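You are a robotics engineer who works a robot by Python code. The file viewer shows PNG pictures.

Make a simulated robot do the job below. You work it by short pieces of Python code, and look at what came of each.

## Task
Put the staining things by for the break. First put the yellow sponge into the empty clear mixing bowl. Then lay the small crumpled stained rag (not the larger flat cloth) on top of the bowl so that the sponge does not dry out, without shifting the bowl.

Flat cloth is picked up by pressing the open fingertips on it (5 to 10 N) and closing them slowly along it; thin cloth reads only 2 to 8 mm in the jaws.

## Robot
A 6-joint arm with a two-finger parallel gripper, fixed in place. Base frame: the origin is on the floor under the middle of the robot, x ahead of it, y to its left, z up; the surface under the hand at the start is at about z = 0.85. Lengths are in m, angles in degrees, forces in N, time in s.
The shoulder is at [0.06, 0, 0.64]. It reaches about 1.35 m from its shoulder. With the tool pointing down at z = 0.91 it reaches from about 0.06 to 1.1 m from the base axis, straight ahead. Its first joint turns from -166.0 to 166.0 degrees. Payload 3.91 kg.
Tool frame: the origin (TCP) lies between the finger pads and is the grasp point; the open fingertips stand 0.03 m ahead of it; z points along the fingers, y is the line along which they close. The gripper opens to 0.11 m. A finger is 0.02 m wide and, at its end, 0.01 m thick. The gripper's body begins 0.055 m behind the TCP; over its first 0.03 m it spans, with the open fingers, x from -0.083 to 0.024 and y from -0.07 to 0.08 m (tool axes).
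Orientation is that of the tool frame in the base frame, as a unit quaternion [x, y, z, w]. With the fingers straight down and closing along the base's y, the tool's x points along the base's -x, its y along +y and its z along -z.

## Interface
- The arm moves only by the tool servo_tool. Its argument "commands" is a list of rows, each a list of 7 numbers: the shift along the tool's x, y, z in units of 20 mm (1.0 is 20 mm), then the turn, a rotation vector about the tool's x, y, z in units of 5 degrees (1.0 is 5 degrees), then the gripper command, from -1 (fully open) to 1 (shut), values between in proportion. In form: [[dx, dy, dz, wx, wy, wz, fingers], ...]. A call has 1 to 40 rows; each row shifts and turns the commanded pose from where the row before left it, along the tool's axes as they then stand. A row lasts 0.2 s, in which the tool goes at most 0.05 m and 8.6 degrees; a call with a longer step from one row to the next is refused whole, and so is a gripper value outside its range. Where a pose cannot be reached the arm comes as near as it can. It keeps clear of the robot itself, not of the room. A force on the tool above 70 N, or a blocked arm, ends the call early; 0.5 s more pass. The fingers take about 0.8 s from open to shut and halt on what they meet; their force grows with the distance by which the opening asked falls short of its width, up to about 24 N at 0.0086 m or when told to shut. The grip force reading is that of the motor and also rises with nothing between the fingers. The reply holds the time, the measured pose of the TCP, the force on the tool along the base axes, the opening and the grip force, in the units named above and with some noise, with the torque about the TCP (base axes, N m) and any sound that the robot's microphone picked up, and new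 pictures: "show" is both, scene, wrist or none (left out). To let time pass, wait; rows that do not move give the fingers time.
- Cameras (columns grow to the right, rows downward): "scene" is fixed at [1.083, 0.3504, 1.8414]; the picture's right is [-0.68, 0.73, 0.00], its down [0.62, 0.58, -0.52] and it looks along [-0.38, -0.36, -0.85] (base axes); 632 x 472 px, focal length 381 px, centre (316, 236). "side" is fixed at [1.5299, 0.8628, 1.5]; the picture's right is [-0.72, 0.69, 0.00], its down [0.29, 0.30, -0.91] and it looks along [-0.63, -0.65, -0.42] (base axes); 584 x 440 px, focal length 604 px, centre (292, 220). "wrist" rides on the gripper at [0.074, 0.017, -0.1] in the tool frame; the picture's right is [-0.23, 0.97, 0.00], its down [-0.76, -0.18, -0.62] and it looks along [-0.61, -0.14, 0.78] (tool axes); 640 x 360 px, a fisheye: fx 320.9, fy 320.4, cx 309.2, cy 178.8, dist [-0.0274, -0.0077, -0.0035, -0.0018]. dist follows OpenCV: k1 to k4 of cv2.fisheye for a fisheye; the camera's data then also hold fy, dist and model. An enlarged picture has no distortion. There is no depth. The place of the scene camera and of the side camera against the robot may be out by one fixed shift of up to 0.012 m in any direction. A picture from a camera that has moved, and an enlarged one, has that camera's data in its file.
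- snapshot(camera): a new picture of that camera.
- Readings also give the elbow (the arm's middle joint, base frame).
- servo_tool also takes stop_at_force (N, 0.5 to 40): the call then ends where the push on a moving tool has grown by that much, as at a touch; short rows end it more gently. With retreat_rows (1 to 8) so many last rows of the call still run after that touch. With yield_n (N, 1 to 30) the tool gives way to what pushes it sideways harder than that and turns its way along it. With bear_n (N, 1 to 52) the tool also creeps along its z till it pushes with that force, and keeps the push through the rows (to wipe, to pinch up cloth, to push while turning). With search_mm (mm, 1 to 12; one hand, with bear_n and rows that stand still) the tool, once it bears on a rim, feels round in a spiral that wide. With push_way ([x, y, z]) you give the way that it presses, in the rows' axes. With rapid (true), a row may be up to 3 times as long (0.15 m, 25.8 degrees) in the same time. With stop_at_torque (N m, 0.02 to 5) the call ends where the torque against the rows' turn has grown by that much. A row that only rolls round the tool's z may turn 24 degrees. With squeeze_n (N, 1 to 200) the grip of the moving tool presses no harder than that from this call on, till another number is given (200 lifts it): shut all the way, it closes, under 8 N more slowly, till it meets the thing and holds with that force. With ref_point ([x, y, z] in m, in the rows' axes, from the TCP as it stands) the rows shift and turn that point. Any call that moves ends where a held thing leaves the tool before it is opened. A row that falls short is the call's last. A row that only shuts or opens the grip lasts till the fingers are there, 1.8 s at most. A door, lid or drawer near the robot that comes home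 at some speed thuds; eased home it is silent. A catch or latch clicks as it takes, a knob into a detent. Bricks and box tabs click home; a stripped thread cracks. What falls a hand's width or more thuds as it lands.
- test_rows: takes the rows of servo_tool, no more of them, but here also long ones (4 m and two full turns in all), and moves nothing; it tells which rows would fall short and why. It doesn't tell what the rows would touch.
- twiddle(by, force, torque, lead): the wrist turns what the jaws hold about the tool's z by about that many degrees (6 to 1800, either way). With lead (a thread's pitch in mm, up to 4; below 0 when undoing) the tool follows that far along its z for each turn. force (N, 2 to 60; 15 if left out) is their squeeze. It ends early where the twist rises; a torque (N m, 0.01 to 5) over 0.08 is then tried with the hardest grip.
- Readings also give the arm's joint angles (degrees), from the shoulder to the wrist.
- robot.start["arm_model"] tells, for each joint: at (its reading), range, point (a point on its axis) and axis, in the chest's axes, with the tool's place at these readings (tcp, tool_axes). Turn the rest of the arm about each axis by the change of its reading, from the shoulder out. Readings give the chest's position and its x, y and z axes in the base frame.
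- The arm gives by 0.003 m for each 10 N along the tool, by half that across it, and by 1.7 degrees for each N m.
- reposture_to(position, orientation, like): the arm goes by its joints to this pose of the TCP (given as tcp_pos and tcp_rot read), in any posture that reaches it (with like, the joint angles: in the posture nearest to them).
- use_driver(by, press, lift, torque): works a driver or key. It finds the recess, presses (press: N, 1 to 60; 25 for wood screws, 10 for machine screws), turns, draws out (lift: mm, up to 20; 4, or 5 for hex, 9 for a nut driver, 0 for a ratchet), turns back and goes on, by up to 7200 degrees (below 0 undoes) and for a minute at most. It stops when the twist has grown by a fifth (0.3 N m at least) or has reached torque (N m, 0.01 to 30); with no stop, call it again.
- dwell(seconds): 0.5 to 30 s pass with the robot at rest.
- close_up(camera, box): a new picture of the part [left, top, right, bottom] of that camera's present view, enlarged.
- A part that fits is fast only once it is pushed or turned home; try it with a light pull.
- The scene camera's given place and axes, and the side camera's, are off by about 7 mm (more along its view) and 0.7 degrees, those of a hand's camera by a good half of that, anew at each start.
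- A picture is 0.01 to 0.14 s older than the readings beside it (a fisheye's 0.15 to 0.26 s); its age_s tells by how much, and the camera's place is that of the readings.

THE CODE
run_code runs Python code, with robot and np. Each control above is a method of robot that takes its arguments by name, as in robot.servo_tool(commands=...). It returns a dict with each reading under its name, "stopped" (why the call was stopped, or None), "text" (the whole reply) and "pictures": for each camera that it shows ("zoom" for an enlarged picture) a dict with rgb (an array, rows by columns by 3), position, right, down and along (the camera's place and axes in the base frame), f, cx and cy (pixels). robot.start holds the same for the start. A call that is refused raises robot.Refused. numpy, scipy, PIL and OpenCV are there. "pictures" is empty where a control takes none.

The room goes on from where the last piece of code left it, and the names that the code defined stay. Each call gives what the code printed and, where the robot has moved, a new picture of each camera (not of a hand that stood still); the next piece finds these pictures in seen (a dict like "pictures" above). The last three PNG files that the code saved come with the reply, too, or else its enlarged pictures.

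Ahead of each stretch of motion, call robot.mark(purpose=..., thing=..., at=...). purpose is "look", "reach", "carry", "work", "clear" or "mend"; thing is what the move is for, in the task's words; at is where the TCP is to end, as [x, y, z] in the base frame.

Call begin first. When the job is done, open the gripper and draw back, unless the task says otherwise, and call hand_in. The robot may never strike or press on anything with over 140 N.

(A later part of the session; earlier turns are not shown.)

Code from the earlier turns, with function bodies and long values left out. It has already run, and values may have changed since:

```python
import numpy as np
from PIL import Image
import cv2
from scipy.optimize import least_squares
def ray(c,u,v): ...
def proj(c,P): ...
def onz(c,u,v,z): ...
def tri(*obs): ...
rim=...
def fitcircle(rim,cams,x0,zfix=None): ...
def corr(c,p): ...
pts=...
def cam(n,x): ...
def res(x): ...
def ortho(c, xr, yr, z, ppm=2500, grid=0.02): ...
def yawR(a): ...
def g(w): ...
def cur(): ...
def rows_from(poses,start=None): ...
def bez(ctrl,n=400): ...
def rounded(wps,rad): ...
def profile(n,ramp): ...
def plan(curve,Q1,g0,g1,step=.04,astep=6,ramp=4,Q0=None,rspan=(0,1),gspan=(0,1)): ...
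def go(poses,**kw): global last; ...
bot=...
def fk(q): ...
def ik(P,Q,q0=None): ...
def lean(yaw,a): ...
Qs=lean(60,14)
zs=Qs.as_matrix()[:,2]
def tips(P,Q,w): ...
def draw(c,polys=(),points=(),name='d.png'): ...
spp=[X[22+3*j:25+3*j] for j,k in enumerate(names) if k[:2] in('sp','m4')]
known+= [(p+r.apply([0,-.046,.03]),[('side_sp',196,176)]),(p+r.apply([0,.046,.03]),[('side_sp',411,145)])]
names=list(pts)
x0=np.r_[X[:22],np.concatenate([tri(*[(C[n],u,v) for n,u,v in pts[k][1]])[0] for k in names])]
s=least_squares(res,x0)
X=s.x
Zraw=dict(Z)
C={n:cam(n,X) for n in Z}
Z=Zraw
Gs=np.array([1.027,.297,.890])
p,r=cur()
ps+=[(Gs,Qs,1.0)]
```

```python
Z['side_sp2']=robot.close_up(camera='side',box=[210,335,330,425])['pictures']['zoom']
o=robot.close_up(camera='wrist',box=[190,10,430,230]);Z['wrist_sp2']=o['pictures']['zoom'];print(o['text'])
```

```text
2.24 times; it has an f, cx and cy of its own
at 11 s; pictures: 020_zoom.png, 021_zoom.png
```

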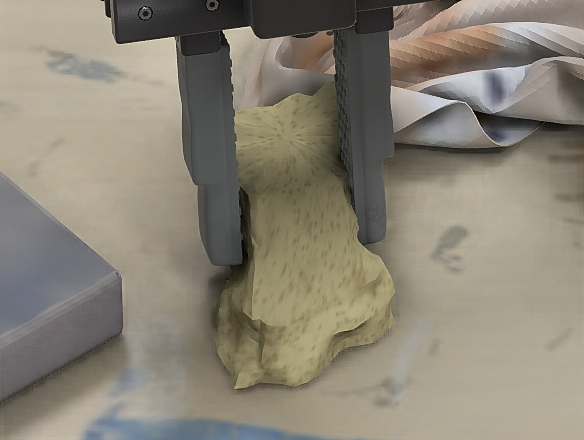

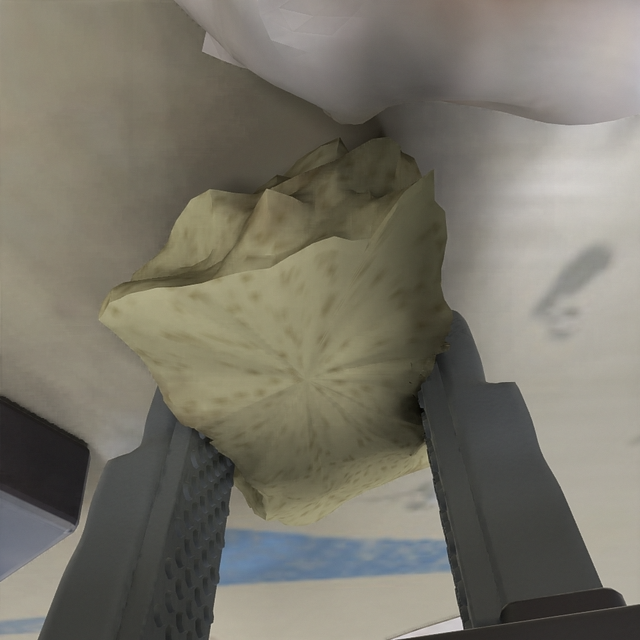

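```python
p,r=cur()
B=np.array([.6864,-.4954,.9068])
spw=np.array([[.9851,.2683,.8843],[1.0292,.2547,.8856],[1.0784,.3324,.8529],[1.066,.3274,.8682]]+[onz(C['scene_sp'],u,v,.857) for u,v in[(411,300),(395,338),(345,400),(288,99),(232,255)]]+[onz(C['wrist_sp'],u,v,.857) for u,v in[(345,107),(230,157)]])
spt=r.inv().apply(spw-p)
for a in (14,8,4,0):
    Q=lean(5,a);w=Q.apply(spt);zt=.856-w[:,2].min()
    def over(x):
        q=w+[x[0],x[1],zt];return np.hypot(q[:,0],q[:,1])-(.047+(q[:,2]-.855)/.052*.011)
    from scipy.optimize import minimize
    s_=minimize(lambda x:over(x).max(),[0.001,0.001],method='Nelder-Mead',options=dict(xatol=1e-5,fatol=1e-6));print(a,zt,s_.x,s_.fun,(w[:,2]+zt).max())
Qb=lean(5,4)
preB=np.array([B[0]-.002,B[1],.98])
ps=plan(rounded([p,p-zs*.13,[.80,-.12,1.04],preB+[0,0,.06],preB],.08),Qb,g(.033),g(.033),step=.04,ramp=5,rspan=(.1,.9))
t=robot.test_rows(commands=rows_from(ps))['text'];print(len(ps),t)
if 'fall short:' not in t:
    robot.mark(purpose='carry',thing='yellow sponge',at=[B[0],B[1],.905])
    go(ps)
```

```text
14 0.8938063177895081 [-0.0079  0.0036] 0.0061082623739144234 0.8885282364099318
8 0.8994315999588864 [-0.0064  0.0046] 0.0032696867697402654 0.8979636027880028
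4 0.9029210262779365 [-0.0044  0.006 ] 0.0018193852610091585 0.9045493591837688
0 0.9061818580734453 [-0.0026  0.0062] 0.00039641569907306745 0.9110932714788865
29 every row is in reach
clock: 18.1
tcp_pos: [0.6861, -0.4961, 0.9759]
tcp_rot: [-0.046, 0.998, 0.002, 0.037]
ft_force: [0.1, 0.4, 0.2]
ft_torque: [0.01, -0.03, -0.05]
gripper_width: 0.0352
grip_force: 6.6
joint angles: [39.2, 18.6, 0.0, 76.5, 3.1, 81.7, -44.9]
elbow: [0.2413, -0.1499, 1.1888]
joints allow a turn about the tool's z of: [210.0, -120.0]
chest position: [0.0621, -0.0009, 0.6396]
chest axes: [[1.0, 0.0, -0.0038], [0.0, 1.0, 0.0023], [0.0038, -0.0023, 1.0]]
at 18 s; pictures: scene, wrist, side
```

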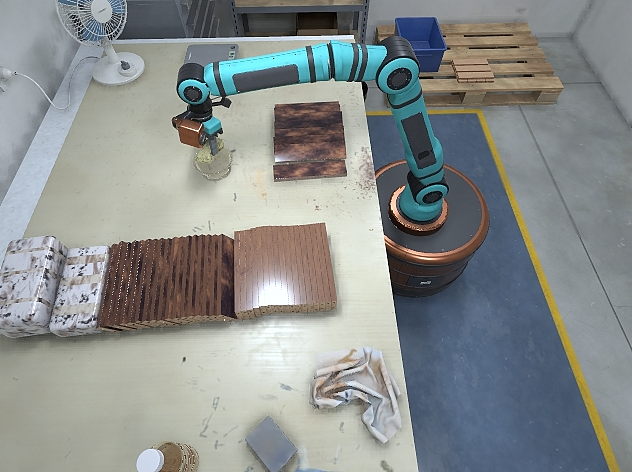

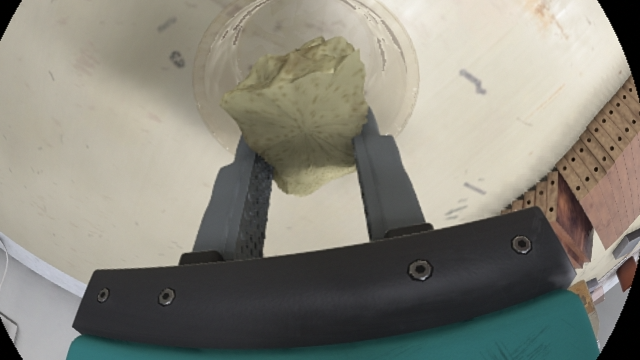

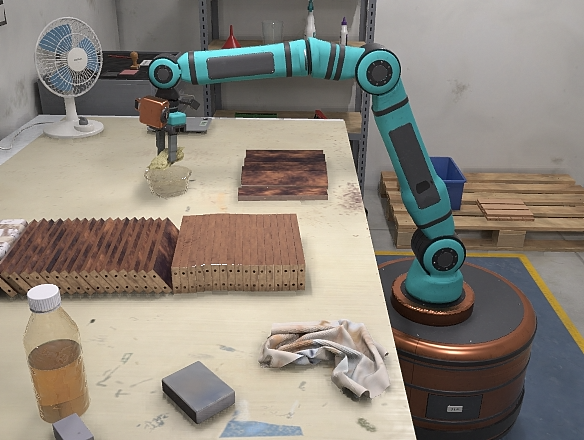

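```python
def zoom(name,camera,box):
    Z[name]=robot.close_up(camera=camera,box=box)['pictures']['zoom'];C[name]=cam(name,X);return C[name]
def circ(c,r_,z):
    t=np.linspace(0,2*np.pi,60);return np.c_[c[0]+r_*np.cos(t),c[1]+r_*np.sin(t),z+0*t]
p,r=cur()
polys=[circ(B,.0648,.9068),circ(B,.0492,.8537)]
draw(zoom('wrist_b2','wrist',[170,0,450,220]),polys,list(p+r.apply(spt)),'d1.png')
draw(zoom('side_b2','side',[120,130,220,205]),polys,list(p+r.apply(spt)),'d2.png')
draw(zoom('scene_b2','scene',[160,120,260,195]),polys,list(p+r.apply(spt)),'d3.png')
```

```text
at 18 s; pictures: d1.png, d2.png, d3.png
```

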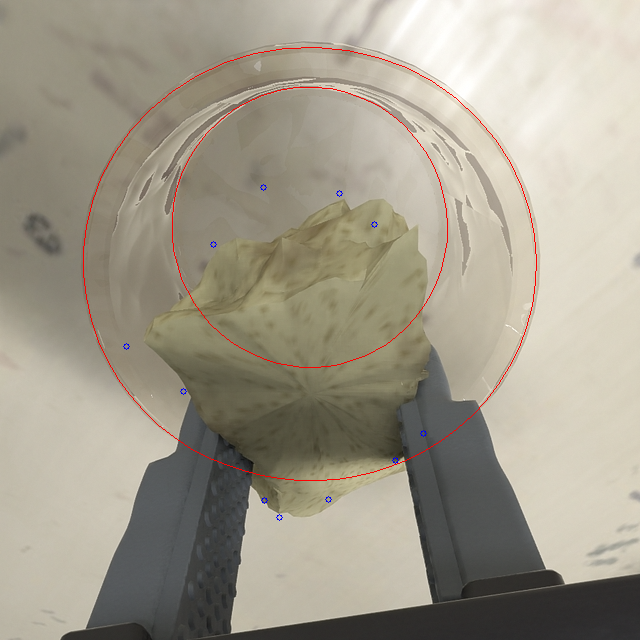

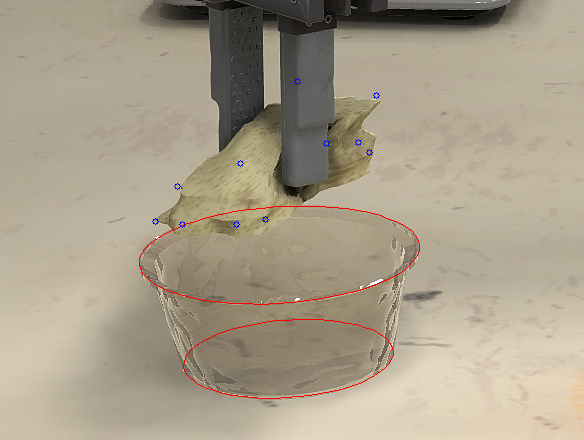

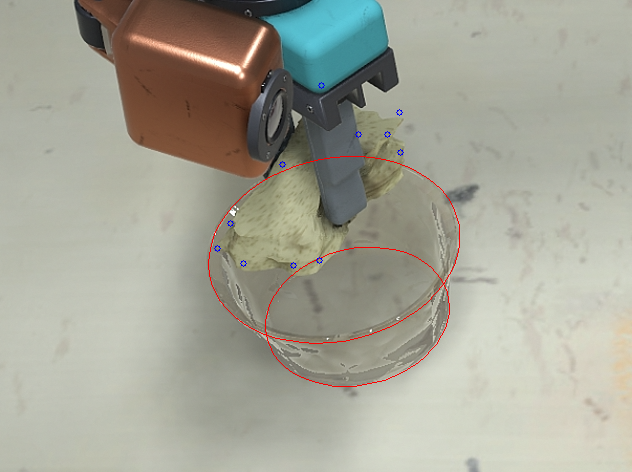

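```python
t1=tri((C['side_b2'],380,100),(C['wrist_b2'],418,225),(C['scene_b2'],404,118));t2=tri((C['side_b2'],156,221),(C['scene_b2'],226,250))
t3=tri((C['side_b2'],258,233),(C['scene_b2'],315,272));t4=tri((C['side_b2'],375,137),(C['scene_b2'],403,148),(C['wrist_b2'],385,201));t5=tri((C['side_b2'],180,230),(C['scene_b2'],238,268))
for t in(t1,t2,t3,t4,t5):print(t,t[0]-p)
print(r.apply(spt))
```

```text
(array([ 0.6386, -0.4733,  0.9773]), [0.0007, 0.0006, 0.0007]) [-0.0475  0.0228  0.0014]
(array([ 0.7365, -0.5147,  0.9299]), [0.002, 0.002]) [ 0.0504 -0.0186 -0.046 ]
(array([ 0.7144, -0.4669,  0.9317]), [0.0002, 0.0002]) [ 0.0283  0.0292 -0.0442]
(array([ 0.6413, -0.4763,  0.9581]), [0.0004, 0.0008, 0.001]) [-0.0448  0.0198 -0.0178]
(array([ 0.7381, -0.4971,  0.9311]), [0.001, 0.001]) [ 0.052  -0.001  -0.0448]
[[-0.0489  0.0168  0.0014]
 [-0.0342 -0.027   0.0009]
 [ 0.0509 -0.0223 -0.0467]
 [ 0.0423 -0.0149 -0.0299]
 [ 0.024   0.029  -0.0388]
 [ 0.0344  0.0207 -0.0404]
 [ 0.0495 -0.0008 -0.0427]
 [-0.0487 -0.0015 -0.026 ]
 [-0.0024 -0.0317 -0.0334]
 [-0.0455  0.0124 -0.0268]
 [-0.0393 -0.0136 -0.0274]]
at 18 s; pictures: none, as the robot has not moved
```

```python
p,r=cur()
Pb=np.array([.6815,-.4930,.903])
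robot.mark(purpose='carry',thing='yellow sponge',at=Pb.tolist())
ps=plan(rounded([p,Pb+[0,0,.05],Pb],.02),Qb,g(.033),g(.033),step=.005,ramp=2)
go(ps,stop_at_force=2.5)
p,r=cur()
draw(zoom('wrist_b3','wrist',[120,0,500,260]),polys,[],'d1.png')
draw(zoom('side_b3','side',[120,130,220,205]),polys,[],'d2.png')
draw(zoom('scene_b3','scene',[160,120,260,195]),polys,[],'d3.png')
```

```text
clock: 21.9
tcp_pos: [0.6809, -0.4936, 0.9033]
tcp_rot: [-0.042, 0.998, 0.003, 0.037]
ft_force: [0.4, 0.1, -0.1]
ft_torque: [0.01, 0.03, 0.01]
gripper_width: 0.0352
grip_force: 5.8
joint angles: [39.2, 18.6, 0.0, 84.1, 3.2, 74.1, -44.9]
elbow: [0.2413, -0.1499, 1.1888]
joints allow a turn about the tool's z of: [210.0, -120.0]
chest position: [0.0621, -0.001, 0.6396]
chest axes: [[1.0, 0.0, -0.0038], [0.0, 1.0, 0.0023], [0.0038, -0.0023, 1.0]]
at 22 s; pictures: scene, wrist, side, d1.png, d2.png, d3.png
```

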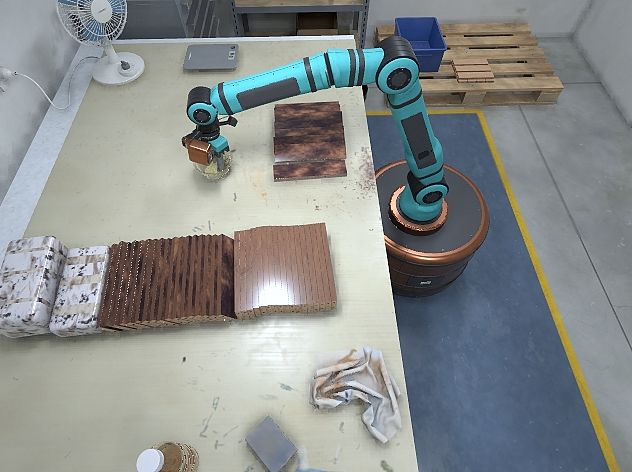

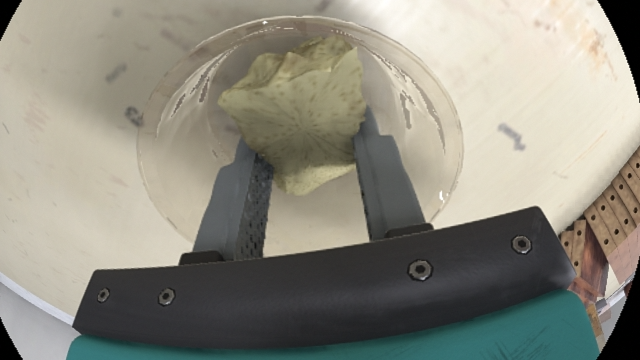

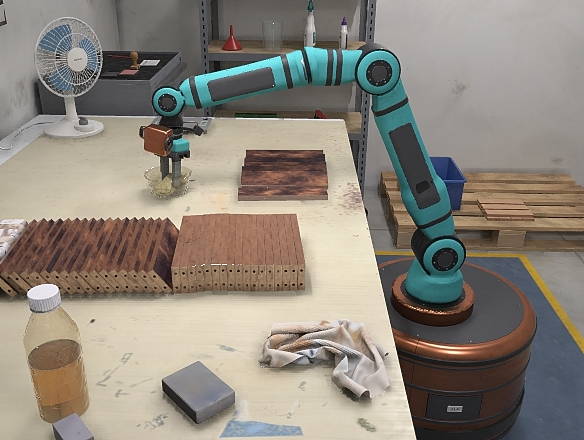

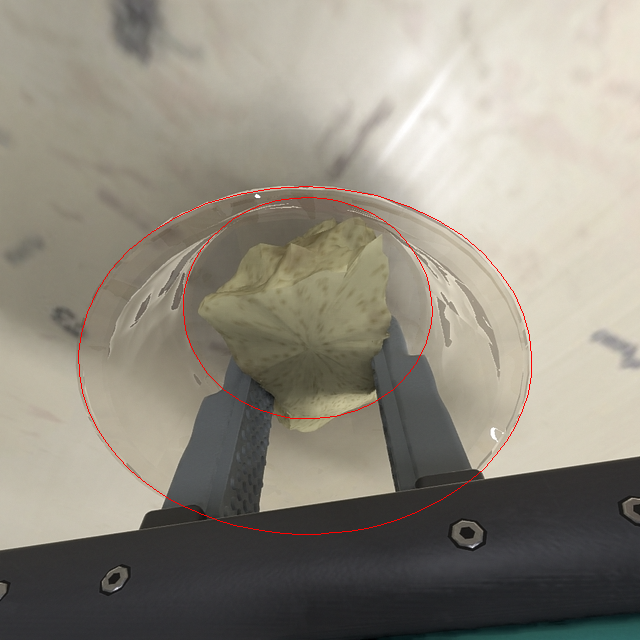

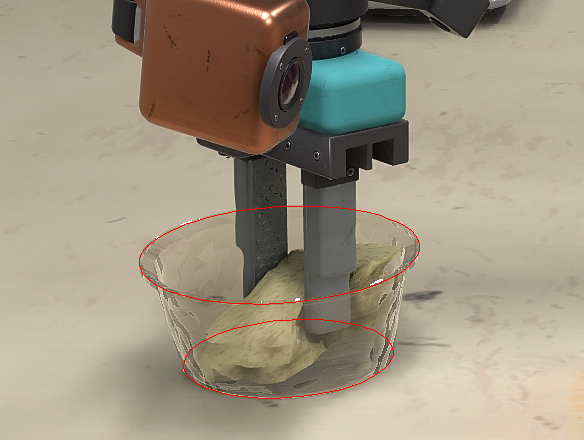

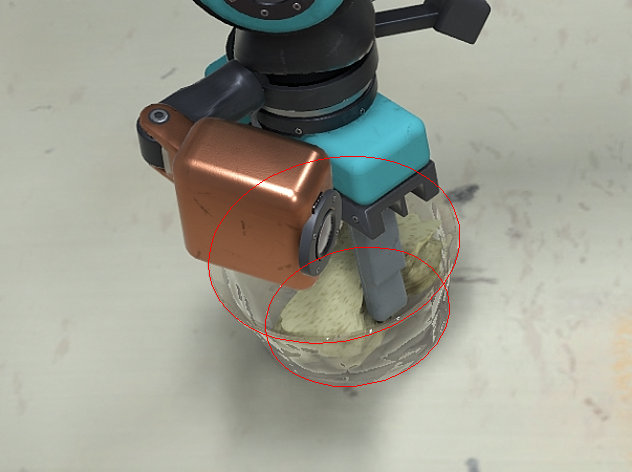

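```python
zoom('scene_r2','scene',[290,342,430,447]);zoom('side_r2','side',[255,305,395,410])
def mosaic(camera,box,nx,ny,prefix):
    l,t,r_,b=box;w=(r_-l)/nx;h=(b-t)/ny;rows=[]
    for j in range(ny):
        rows.append(np.hstack([zoom(f'{camera}_{prefix}{i}{j}',camera,[l+i*w,t+j*h,l+(i+1)*w,t+(j+1)*h])['rgb'] for i in range(nx)]))
    c=dict(C[f'{camera}_{prefix}00']);c['rgb']=np.vstack(rows);return c
ms=mosaic('scene',[285,342,285+142,342+106],2,2,'m');md=mosaic('side',[255,305,255+146,305+110],2,2,'m')
Image.fromarray(ms['rgb']).save('d1.png');Image.fromarray(md['rgb']).save('d2.png')
Image.fromarray(ortho(ms,(.78,1.02),(.15,.45),.865,ppm=3500)).save('d3.png')
```

```text
at 22 s; pictures: d1.png, d2.png, d3.png
```

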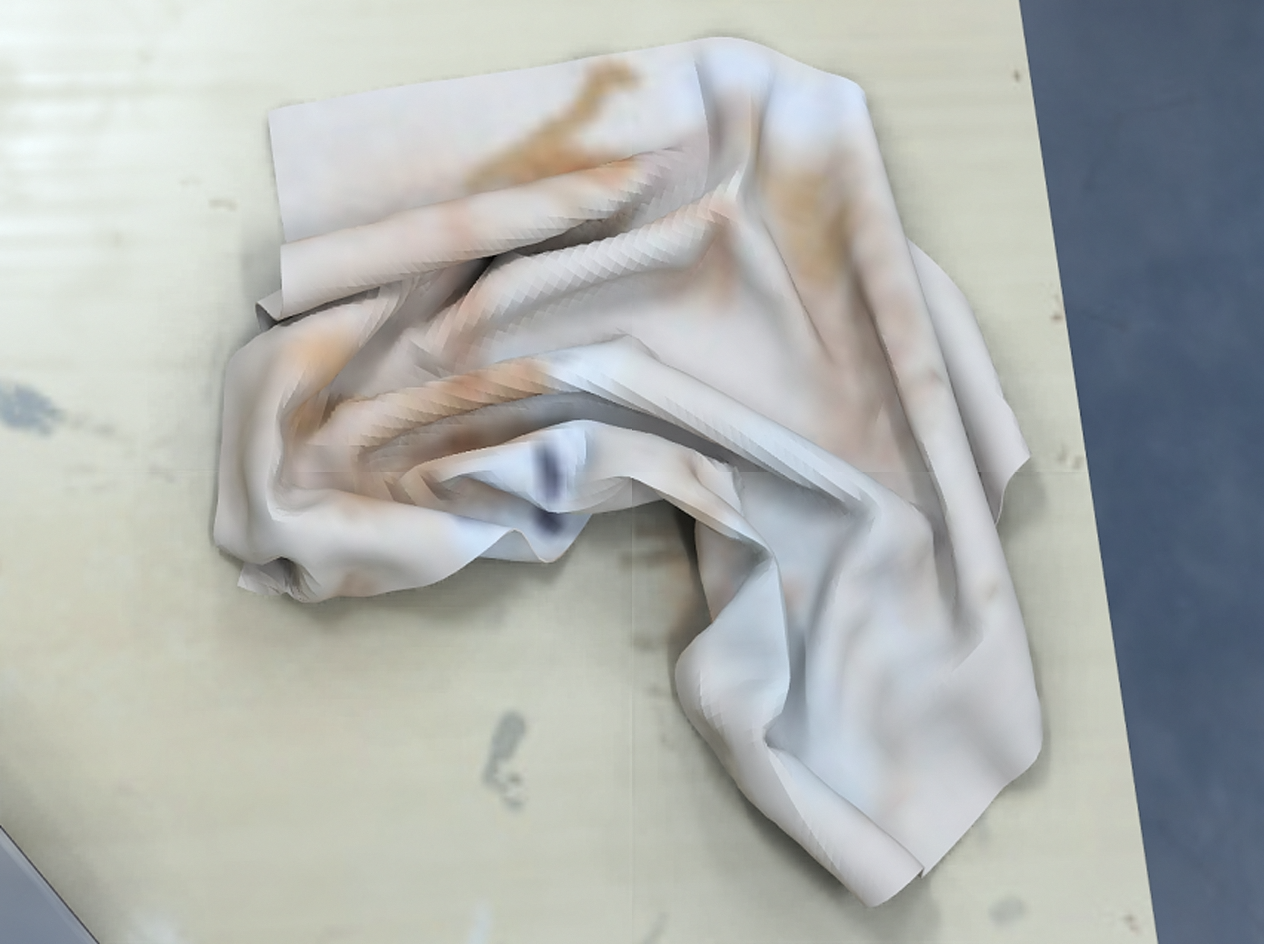

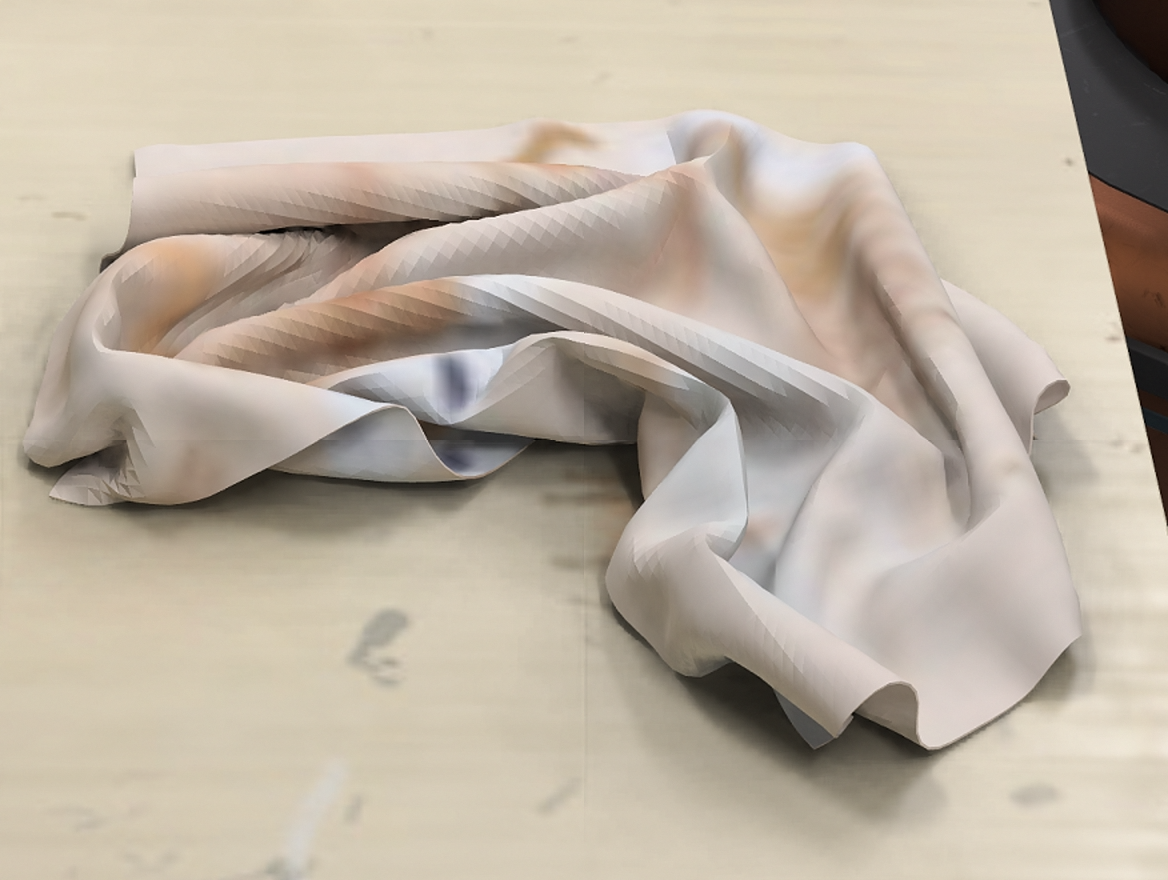

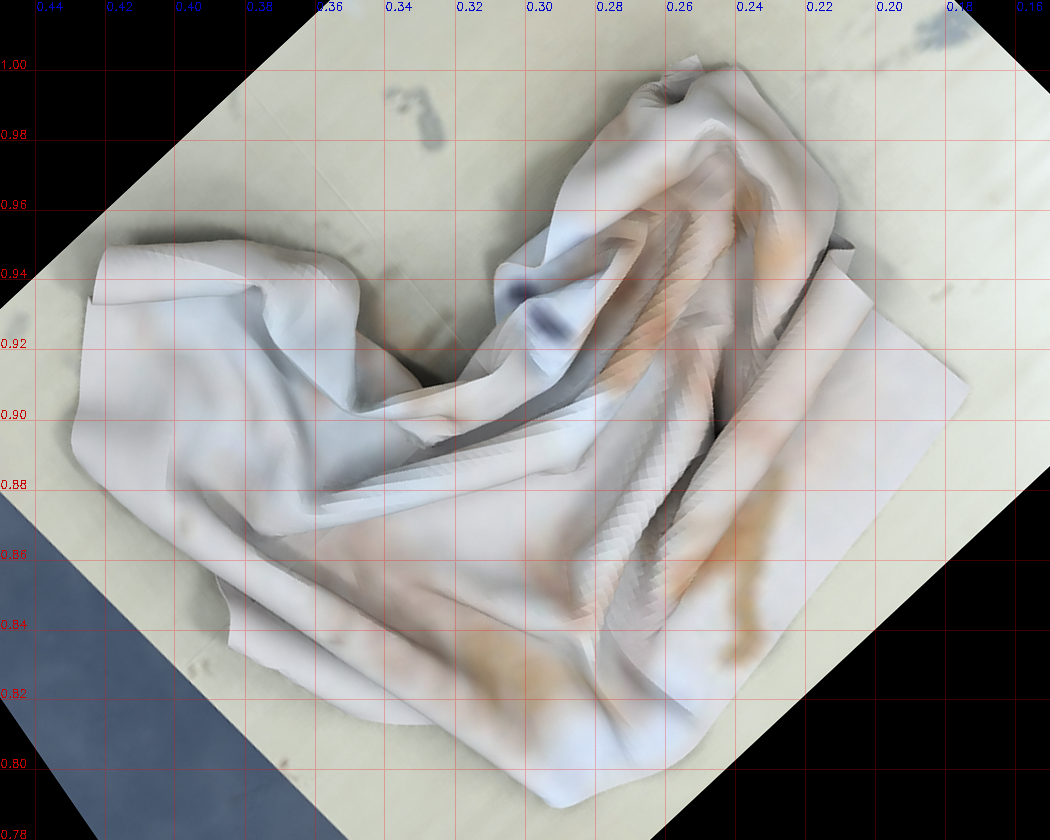

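```python
p,r=cur()
robot.mark(purpose='clear',thing='yellow sponge',at=[p[0],p[1],.99])
go([(p,r,g(.046)),(p,r,g(.057)),(p,r,g(.068))])
draw(zoom('wrist_b3','wrist',[120,0,500,260]),polys,[],'d1.png')
draw(zoom('side_b3','side',[120,130,220,205]),polys,[],'d2.png')
print(tri((ms,730,195),(md,700,163)),tri((ms,545,368),(md,455,285)),tri((ms,283,245),(md,134,178)),tri((ms,620,172),(md,570,168)),tri((ms,800,225),(md,785,250)),tri((ms,722,275),(md,685,255)))
```

```text
clock: 23.1
tcp_pos: [0.6814, -0.4939, 0.9028]
tcp_rot: [-0.042, 0.998, 0.003, 0.036]
ft_force: [0.6, 0.2, -0.3]
mean force: [0.15, 0.09, -0.04]
ft_torque: [0.01, -0.02, -0.02]
gripper_width: 0.0682
grip_force: 0.1
joint angles: [39.2, 18.7, 0.0, 84.0, 3.2, 74.3, -44.8]
elbow: [0.2425, -0.1501, 1.1874]
joints allow a turn about the tool's z of: [210.0, -120.0]
chest position: [0.0621, -0.001, 0.6396]
chest axes: [[1.0, 0.0, -0.0038], [0.0, 1.0, 0.0023], [0.0038, -0.0023, 1.0]]
(array([0.8401, 0.2835, 0.8741]), [0.0, 0.0]) (array([0.9093, 0.2754, 0.872 ]), [0.0003, 0.0003]) (array([0.9349, 0.2019, 0.8744]), [0.0006, 0.0006]) (array([0.8539, 0.2568, 0.8658]), [0.0004, 0.0004]) (array([0.8288, 0.3012, 0.8544]), [0.001, 0.001]) (array([0.8559, 0.2945, 0.8631]), [0.0005, 0.0005])
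at 23 s; pictures: scene, wrist, side, d1.png, d2.png
```

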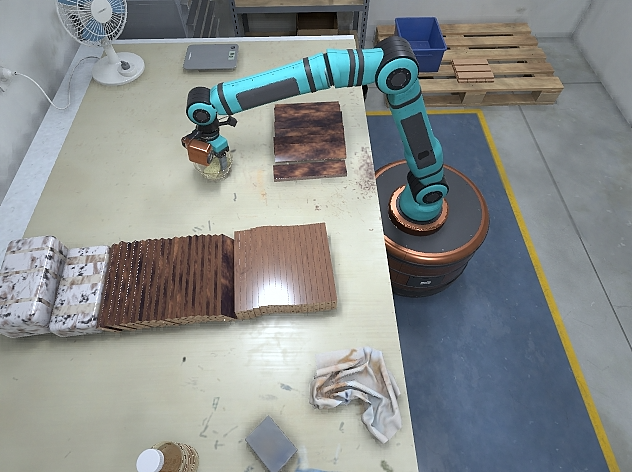

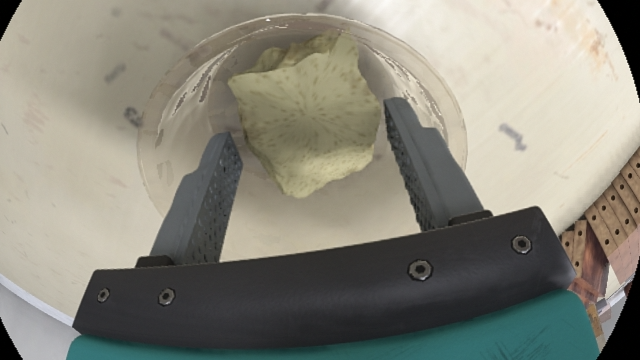

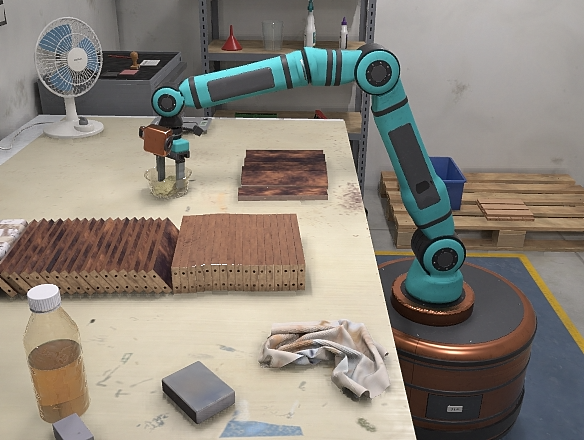

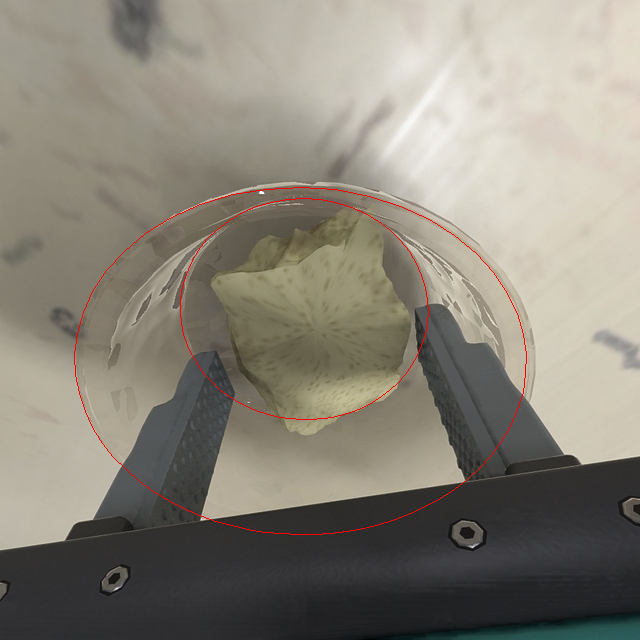

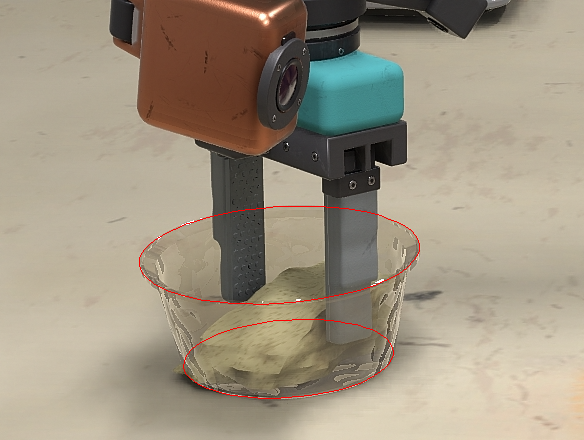

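```python
p,r=cur()
Gr=np.array([.869,.277,.884]);Qr=yawR(-27)
up=p+[0,-.001,.062]
robot.mark(purpose='clear',thing='yellow sponge',at=up.tolist())
ps1=[(p+(up-p)*t,r,g(.068)) for t in(.12,.35,.65,1)]
preR=Gr+[0,0,.055]
ps2=plan(rounded([up,up+[0,0,.06],preR+[0,0,.08],preR],.075),Qr,g(.068),g(.046),step=.045,ramp=4,Q0=r,rspan=(.1,.9),gspan=(.4,.8))
t=robot.test_rows(commands=rows_from(ps1+ps2))['text'];print(len(ps2),t)
if 'fall short:' not in t:
    go(ps1)
    robot.mark(purpose='reach',thing='small crumpled stained rag',at=Gr.tolist())
    go(ps2)
    p,r=cur()
    draw(zoom('side_b4','side',[120,130,220,205]),polys,[],'d1.png')
    draw(zoom('wrist_r4','wrist',[150,0,480,220]),tips(Gr,Qr,.046),[],'d2.png')
    draw(zoom('side_r4','side',[255,295,405,408]),tips(Gr,Qr,.046),[],'d3.png')
```

```text
24 every row is in reach
clock: 24.5
tcp_pos: [0.6814, -0.4935, 0.9659]
tcp_rot: [-0.042, 0.998, 0.003, 0.036]
ft_force: [0.1, -0.3, 0.5]
ft_torque: [-0.01, 0.01, 0.03]
gripper_width: 0.0682
grip_force: 0.1
joint angles: [39.3, 18.2, 0.0, 78.1, 3.1, 80.6, -44.6]
elbow: [0.2371, -0.1468, 1.1917]
joints allow a turn about the tool's z of: [210.0, -120.0]
chest position: [0.0621, -0.001, 0.6396]
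chest axes: [[1.0, 0.0, -0.0037], [0.0, 1.0, 0.0023], [0.0037, -0.0023, 1.0]]
clock: 30.4
tcp_pos: [0.869, 0.2768, 0.9364]
tcp_rot: [0.235, 0.972, -0.001, 0.001]
ft_force: [0.2, -0.3, -0.3]
ft_torque: [0.01, -0.02, -0.02]
gripper_width: 0.0476
grip_force: 0.0
joint angles: [-19.0, 25.8, 0.0, 69.7, -0.2, 84.1, 46.1]
elbow: [0.3454, 0.0979, 1.1511]
joints allow a turn about the tool's z of: [120.0, -210.0]
chest position: [0.0641, 0.0016, 0.6397]
chest axes: [[1.0, 0.0, -0.0049], [0.0, 1.0, -0.0013], [0.0049, 0.0013, 1.0]]
at 30 s; pictures: scene, wrist, side, d1.png, d2.png, d3.png
```

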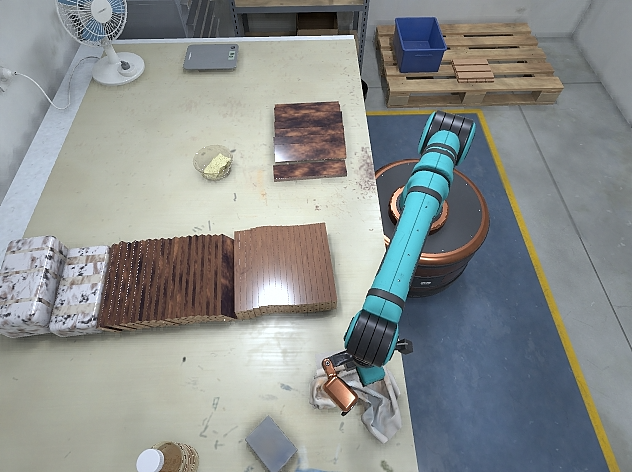

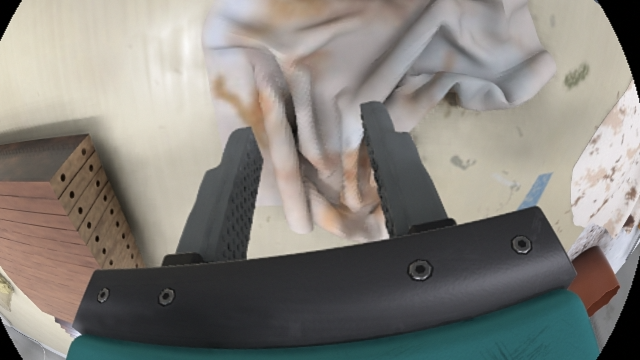

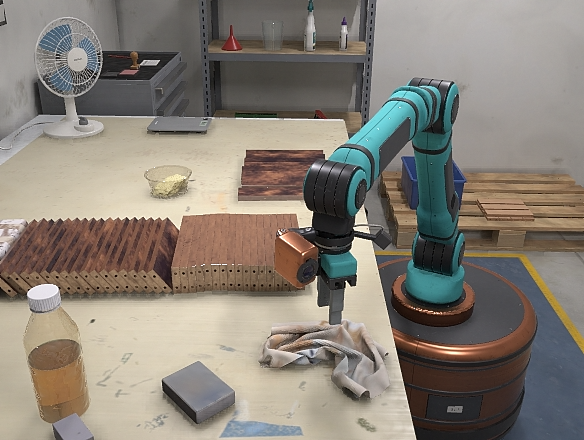

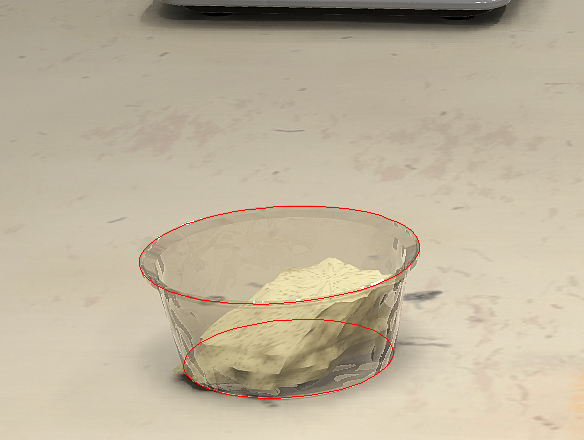

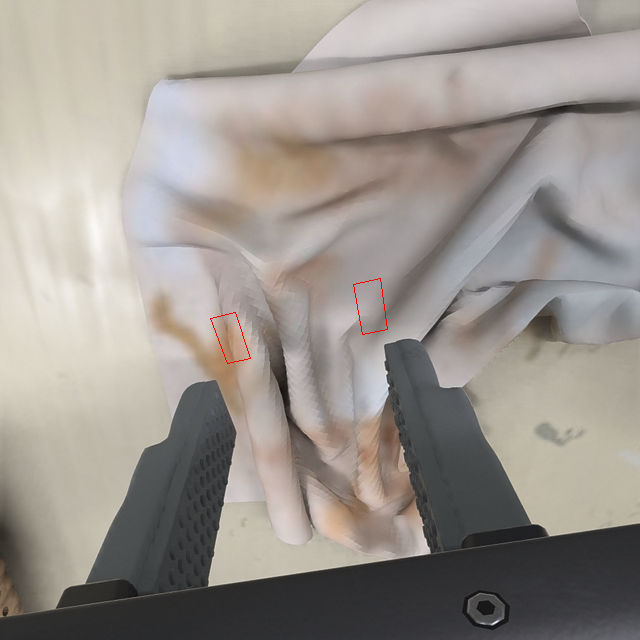

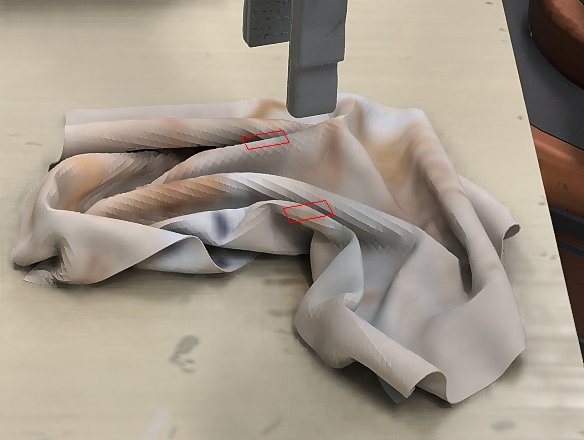

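```python
p,r=cur()
robot.mark(purpose='reach',thing='small crumpled stained rag',at=Gr.tolist())
zz=list(np.arange(p[2]-.005,.895,-.005));zz+=list(zz[-1]-np.cumsum([.004,.003,.002,.002,.0015,.0015,.001,.001,.001]))
print(np.round(zz,4))
ps=[(np.array([.869,.277,z]),Qr,g(.0476)) for z in zz]
go(ps,stop_at_force=5,squeeze_n=200)
draw(zoom('wrist_r5','wrist',[150,0,480,220]),[],[],'d2.png')
draw(zoom('side_r5','side',[255,295,405,408]),[],[],'d3.png')
```

```text
[0.9314 0.9264 0.9214 0.9164 0.9114 0.9064 0.9014 0.8964 0.8924 0.8894
 0.8874 0.8854 0.8839 0.8824 0.8814 0.8804 0.8794]
clock: 33.9
tcp_pos: [0.8676, 0.2755, 0.8823]
tcp_rot: [0.229, 0.973, 0.001, -0.003]
ft_force: [-0.1, 0.0, 1.8]
ft_torque: [-0.02, -0.02, -0.01]
gripper_width: 0.0476
grip_force: 0.1
joint angles: [-18.9, 26.2, 0.0, 74.8, 0.2, 78.9, 45.4]
elbow: [0.348, 0.0964, 1.1507]
joints allow a turn about the tool's z of: [120.0, -210.0]
chest position: [0.064, 0.0016, 0.6397]
chest axes: [[1.0, 0.0, -0.0047], [0.0, 1.0, -0.0013], [0.0047, 0.0013, 1.0]]
at 34 s; pictures: scene, wrist, side, d2.png, d3.png
```

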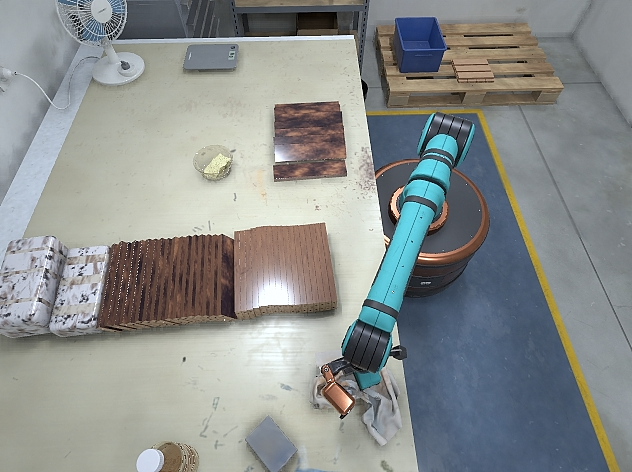

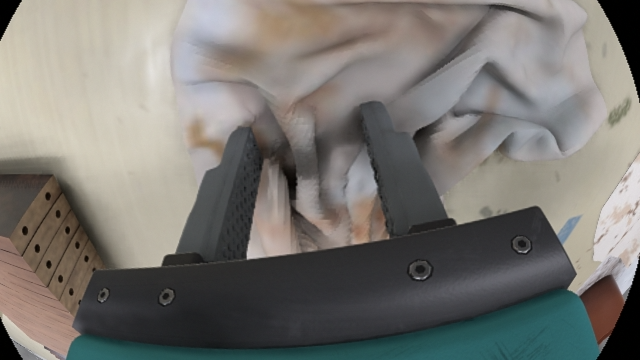

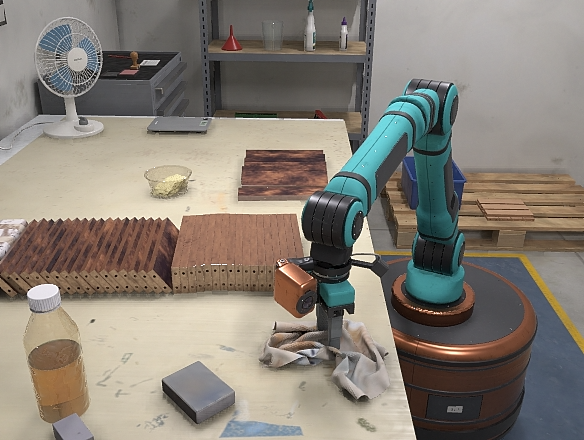

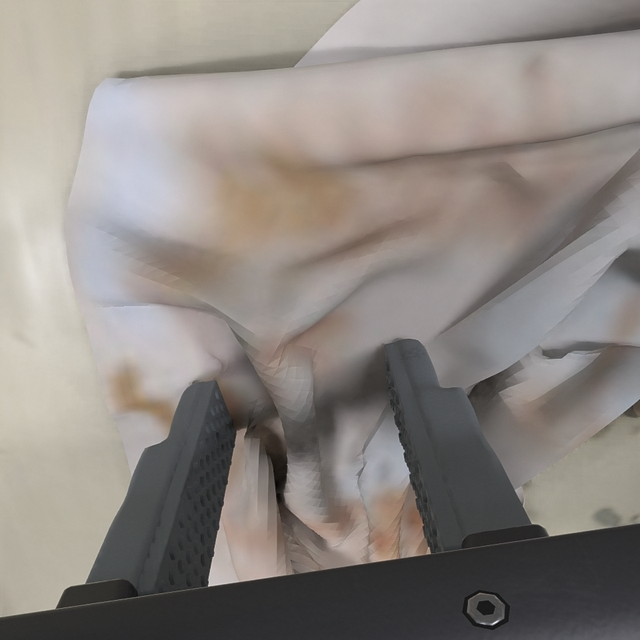

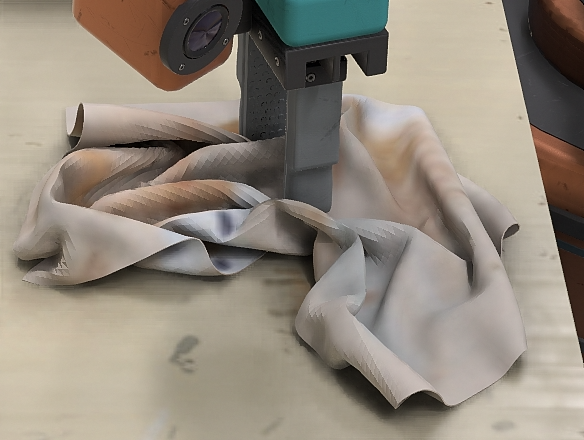

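```python
p,r=cur()
robot.mark(purpose='reach',thing='small crumpled stained rag',at=p.tolist())
go([(p,r,g(w)) for w in(.043,.038,.033,.028,.023,.018,.013,0,0)],bear_n=5)
draw(zoom('wrist_r5','wrist',[150,0,480,220]),[],[],'d2.png')
draw(zoom('side_r5','side',[255,295,405,408]),[],[],'d3.png')
```

```text
clock: 37.7
tcp_pos: [0.8672, 0.2759, 0.8822]
tcp_rot: [0.229, 0.973, -0.001, 0.0]
ft_force: [-0.5, 0.2, 5.7]
mean force: [0.09, 0.06, 4.87]
ft_torque: [-0.02, 0.01, 0.01]
gripper_width: 0.0022
grip_force: 23.7
joint angles: [-19.0, 26.2, 0.0, 74.9, -0.1, 78.7, 45.5]
elbow: [0.3452, 0.1007, 1.1482]
joints allow a turn about the tool's z of: [120.0, -210.0]
chest position: [0.0639, 0.0016, 0.6397]
chest axes: [[1.0, 0.0, -0.0045], [0.0, 1.0, -0.0012], [0.0045, 0.0012, 1.0]]
at 38 s; pictures: scene, wrist, side, d2.png, d3.png
```

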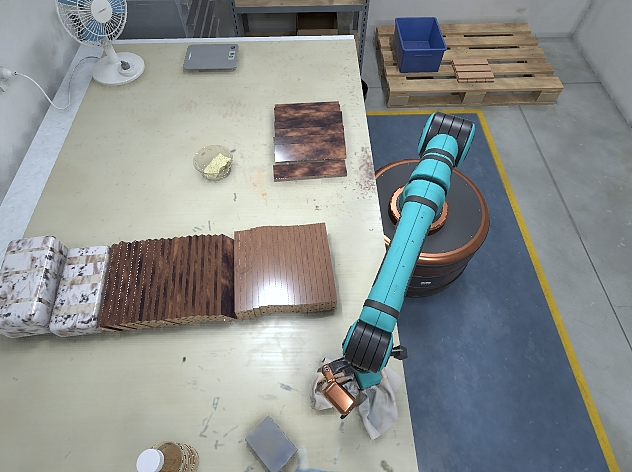

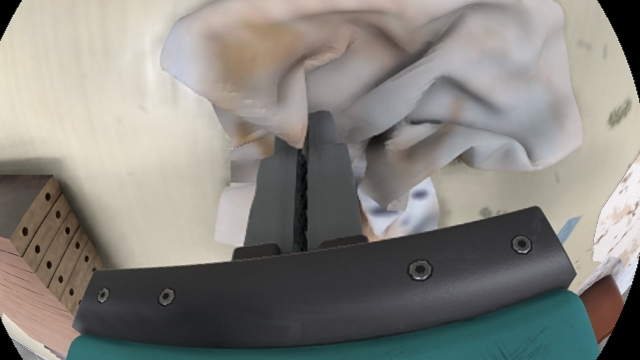

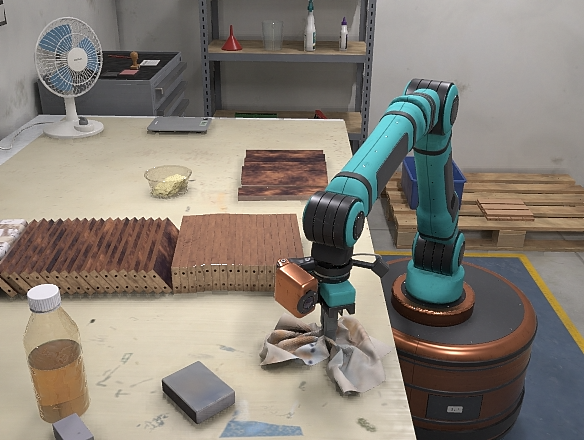

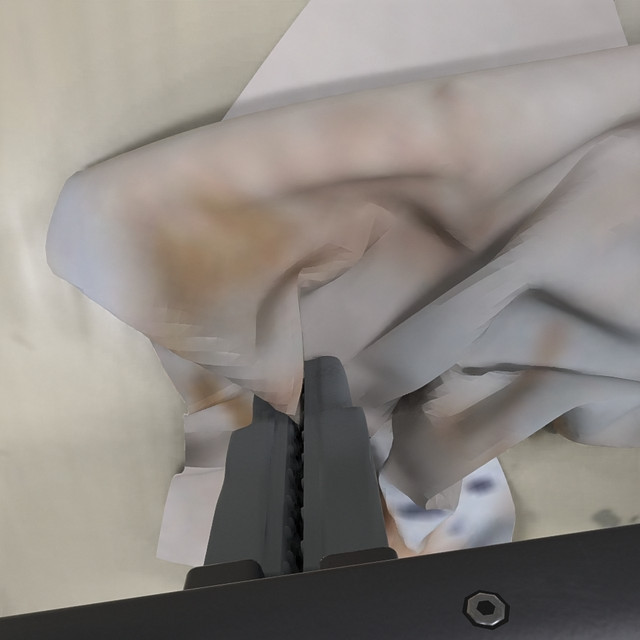

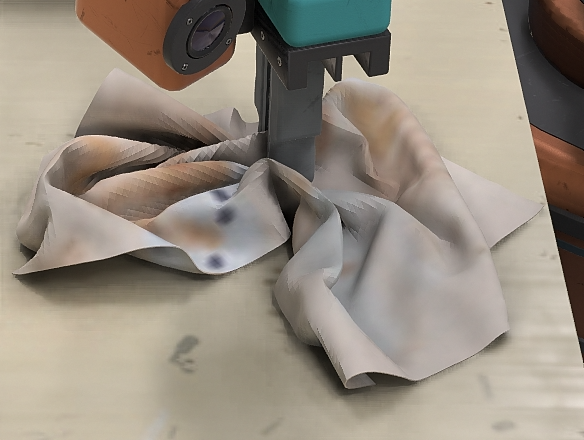

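```python
p,r=cur()
robot.mark(purpose='carry',thing='small crumpled stained rag',at=[B[0],B[1],.945])
L=np.array([.85,.255,1.08])
ps=plan(rounded([p,p+[0,0,.1],L],.08),Qr,1,1,step=.025,ramp=4)
print(len(ps),robot.test_rows(commands=rows_from(ps))['text'])
go(ps)
draw(zoom('wrist_r6','wrist',[150,0,480,220]),[],[],'d2.png')
u,v=proj(C['side0'],L-[0,0,.07])[0]
draw(zoom('side_r6','side',[u-95,v-71,u+95,v+71]),[],[],'d3.png')
```

```text
12 every row is in reach
clock: 40.6
tcp_pos: [0.851, 0.2564, 1.0773]
tcp_rot: [0.233, 0.972, -0.003, 0.0]
ft_force: [-0.2, -0.5, -0.5]
ft_torque: [-0.01, 0.03, 0.02]
gripper_width: 0.0022
grip_force: 24.3
joint angles: [-18.0, 25.0, 0.0, 56.3, -0.1, 98.6, 45.0]
elbow: [0.3416, 0.0903, 1.1583]
joints allow a turn about the tool's z of: [120.0, -210.0]
chest position: [0.0641, 0.0016, 0.6397]
chest axes: [[1.0, 0.0, -0.0048], [0.0, 1.0, -0.0013], [0.0048, 0.0013, 1.0]]
at 41 s; pictures: scene, wrist, side, d2.png, d3.png
```

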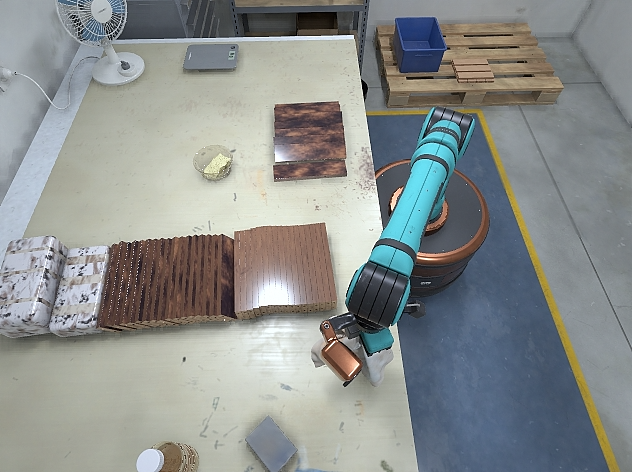

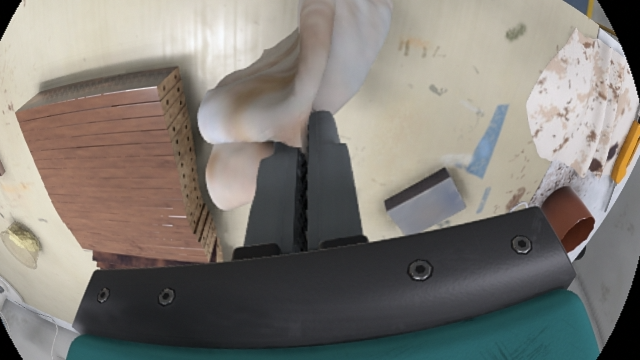

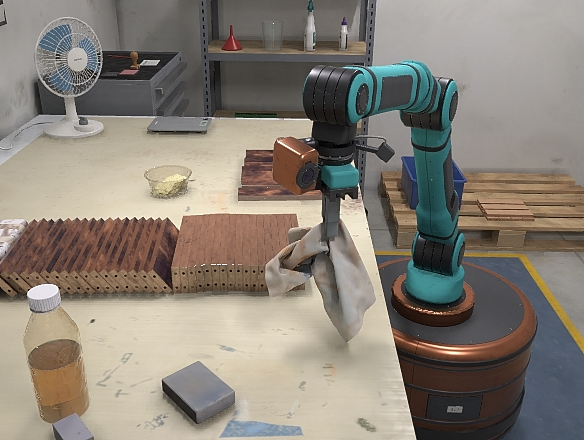

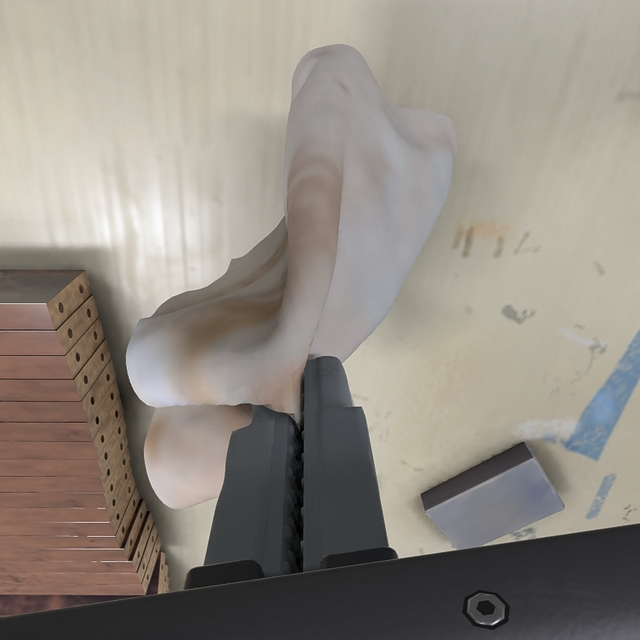

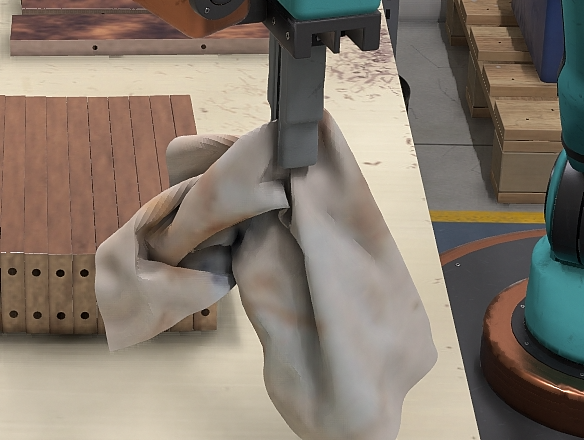

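```python
m1=mosaic('side',[235,212,235+184,212+138],2,2,'n');Image.fromarray(m1['rgb']).save('d1.png')
draw(zoom('scene_r6','scene',[295,310,415,400]),[],[],'d2.png')
Z['wrist6']=robot.snapshot(camera='wrist')['pictures']['wrist'];C['wrist6']=cam('wrist6',X)
draw(zoom('wrist_r6','wrist',[150,0,480,220]),[],[],'d3.png')
```

```text
at 43 s; pictures: d1.png, d2.png, d3.png
```

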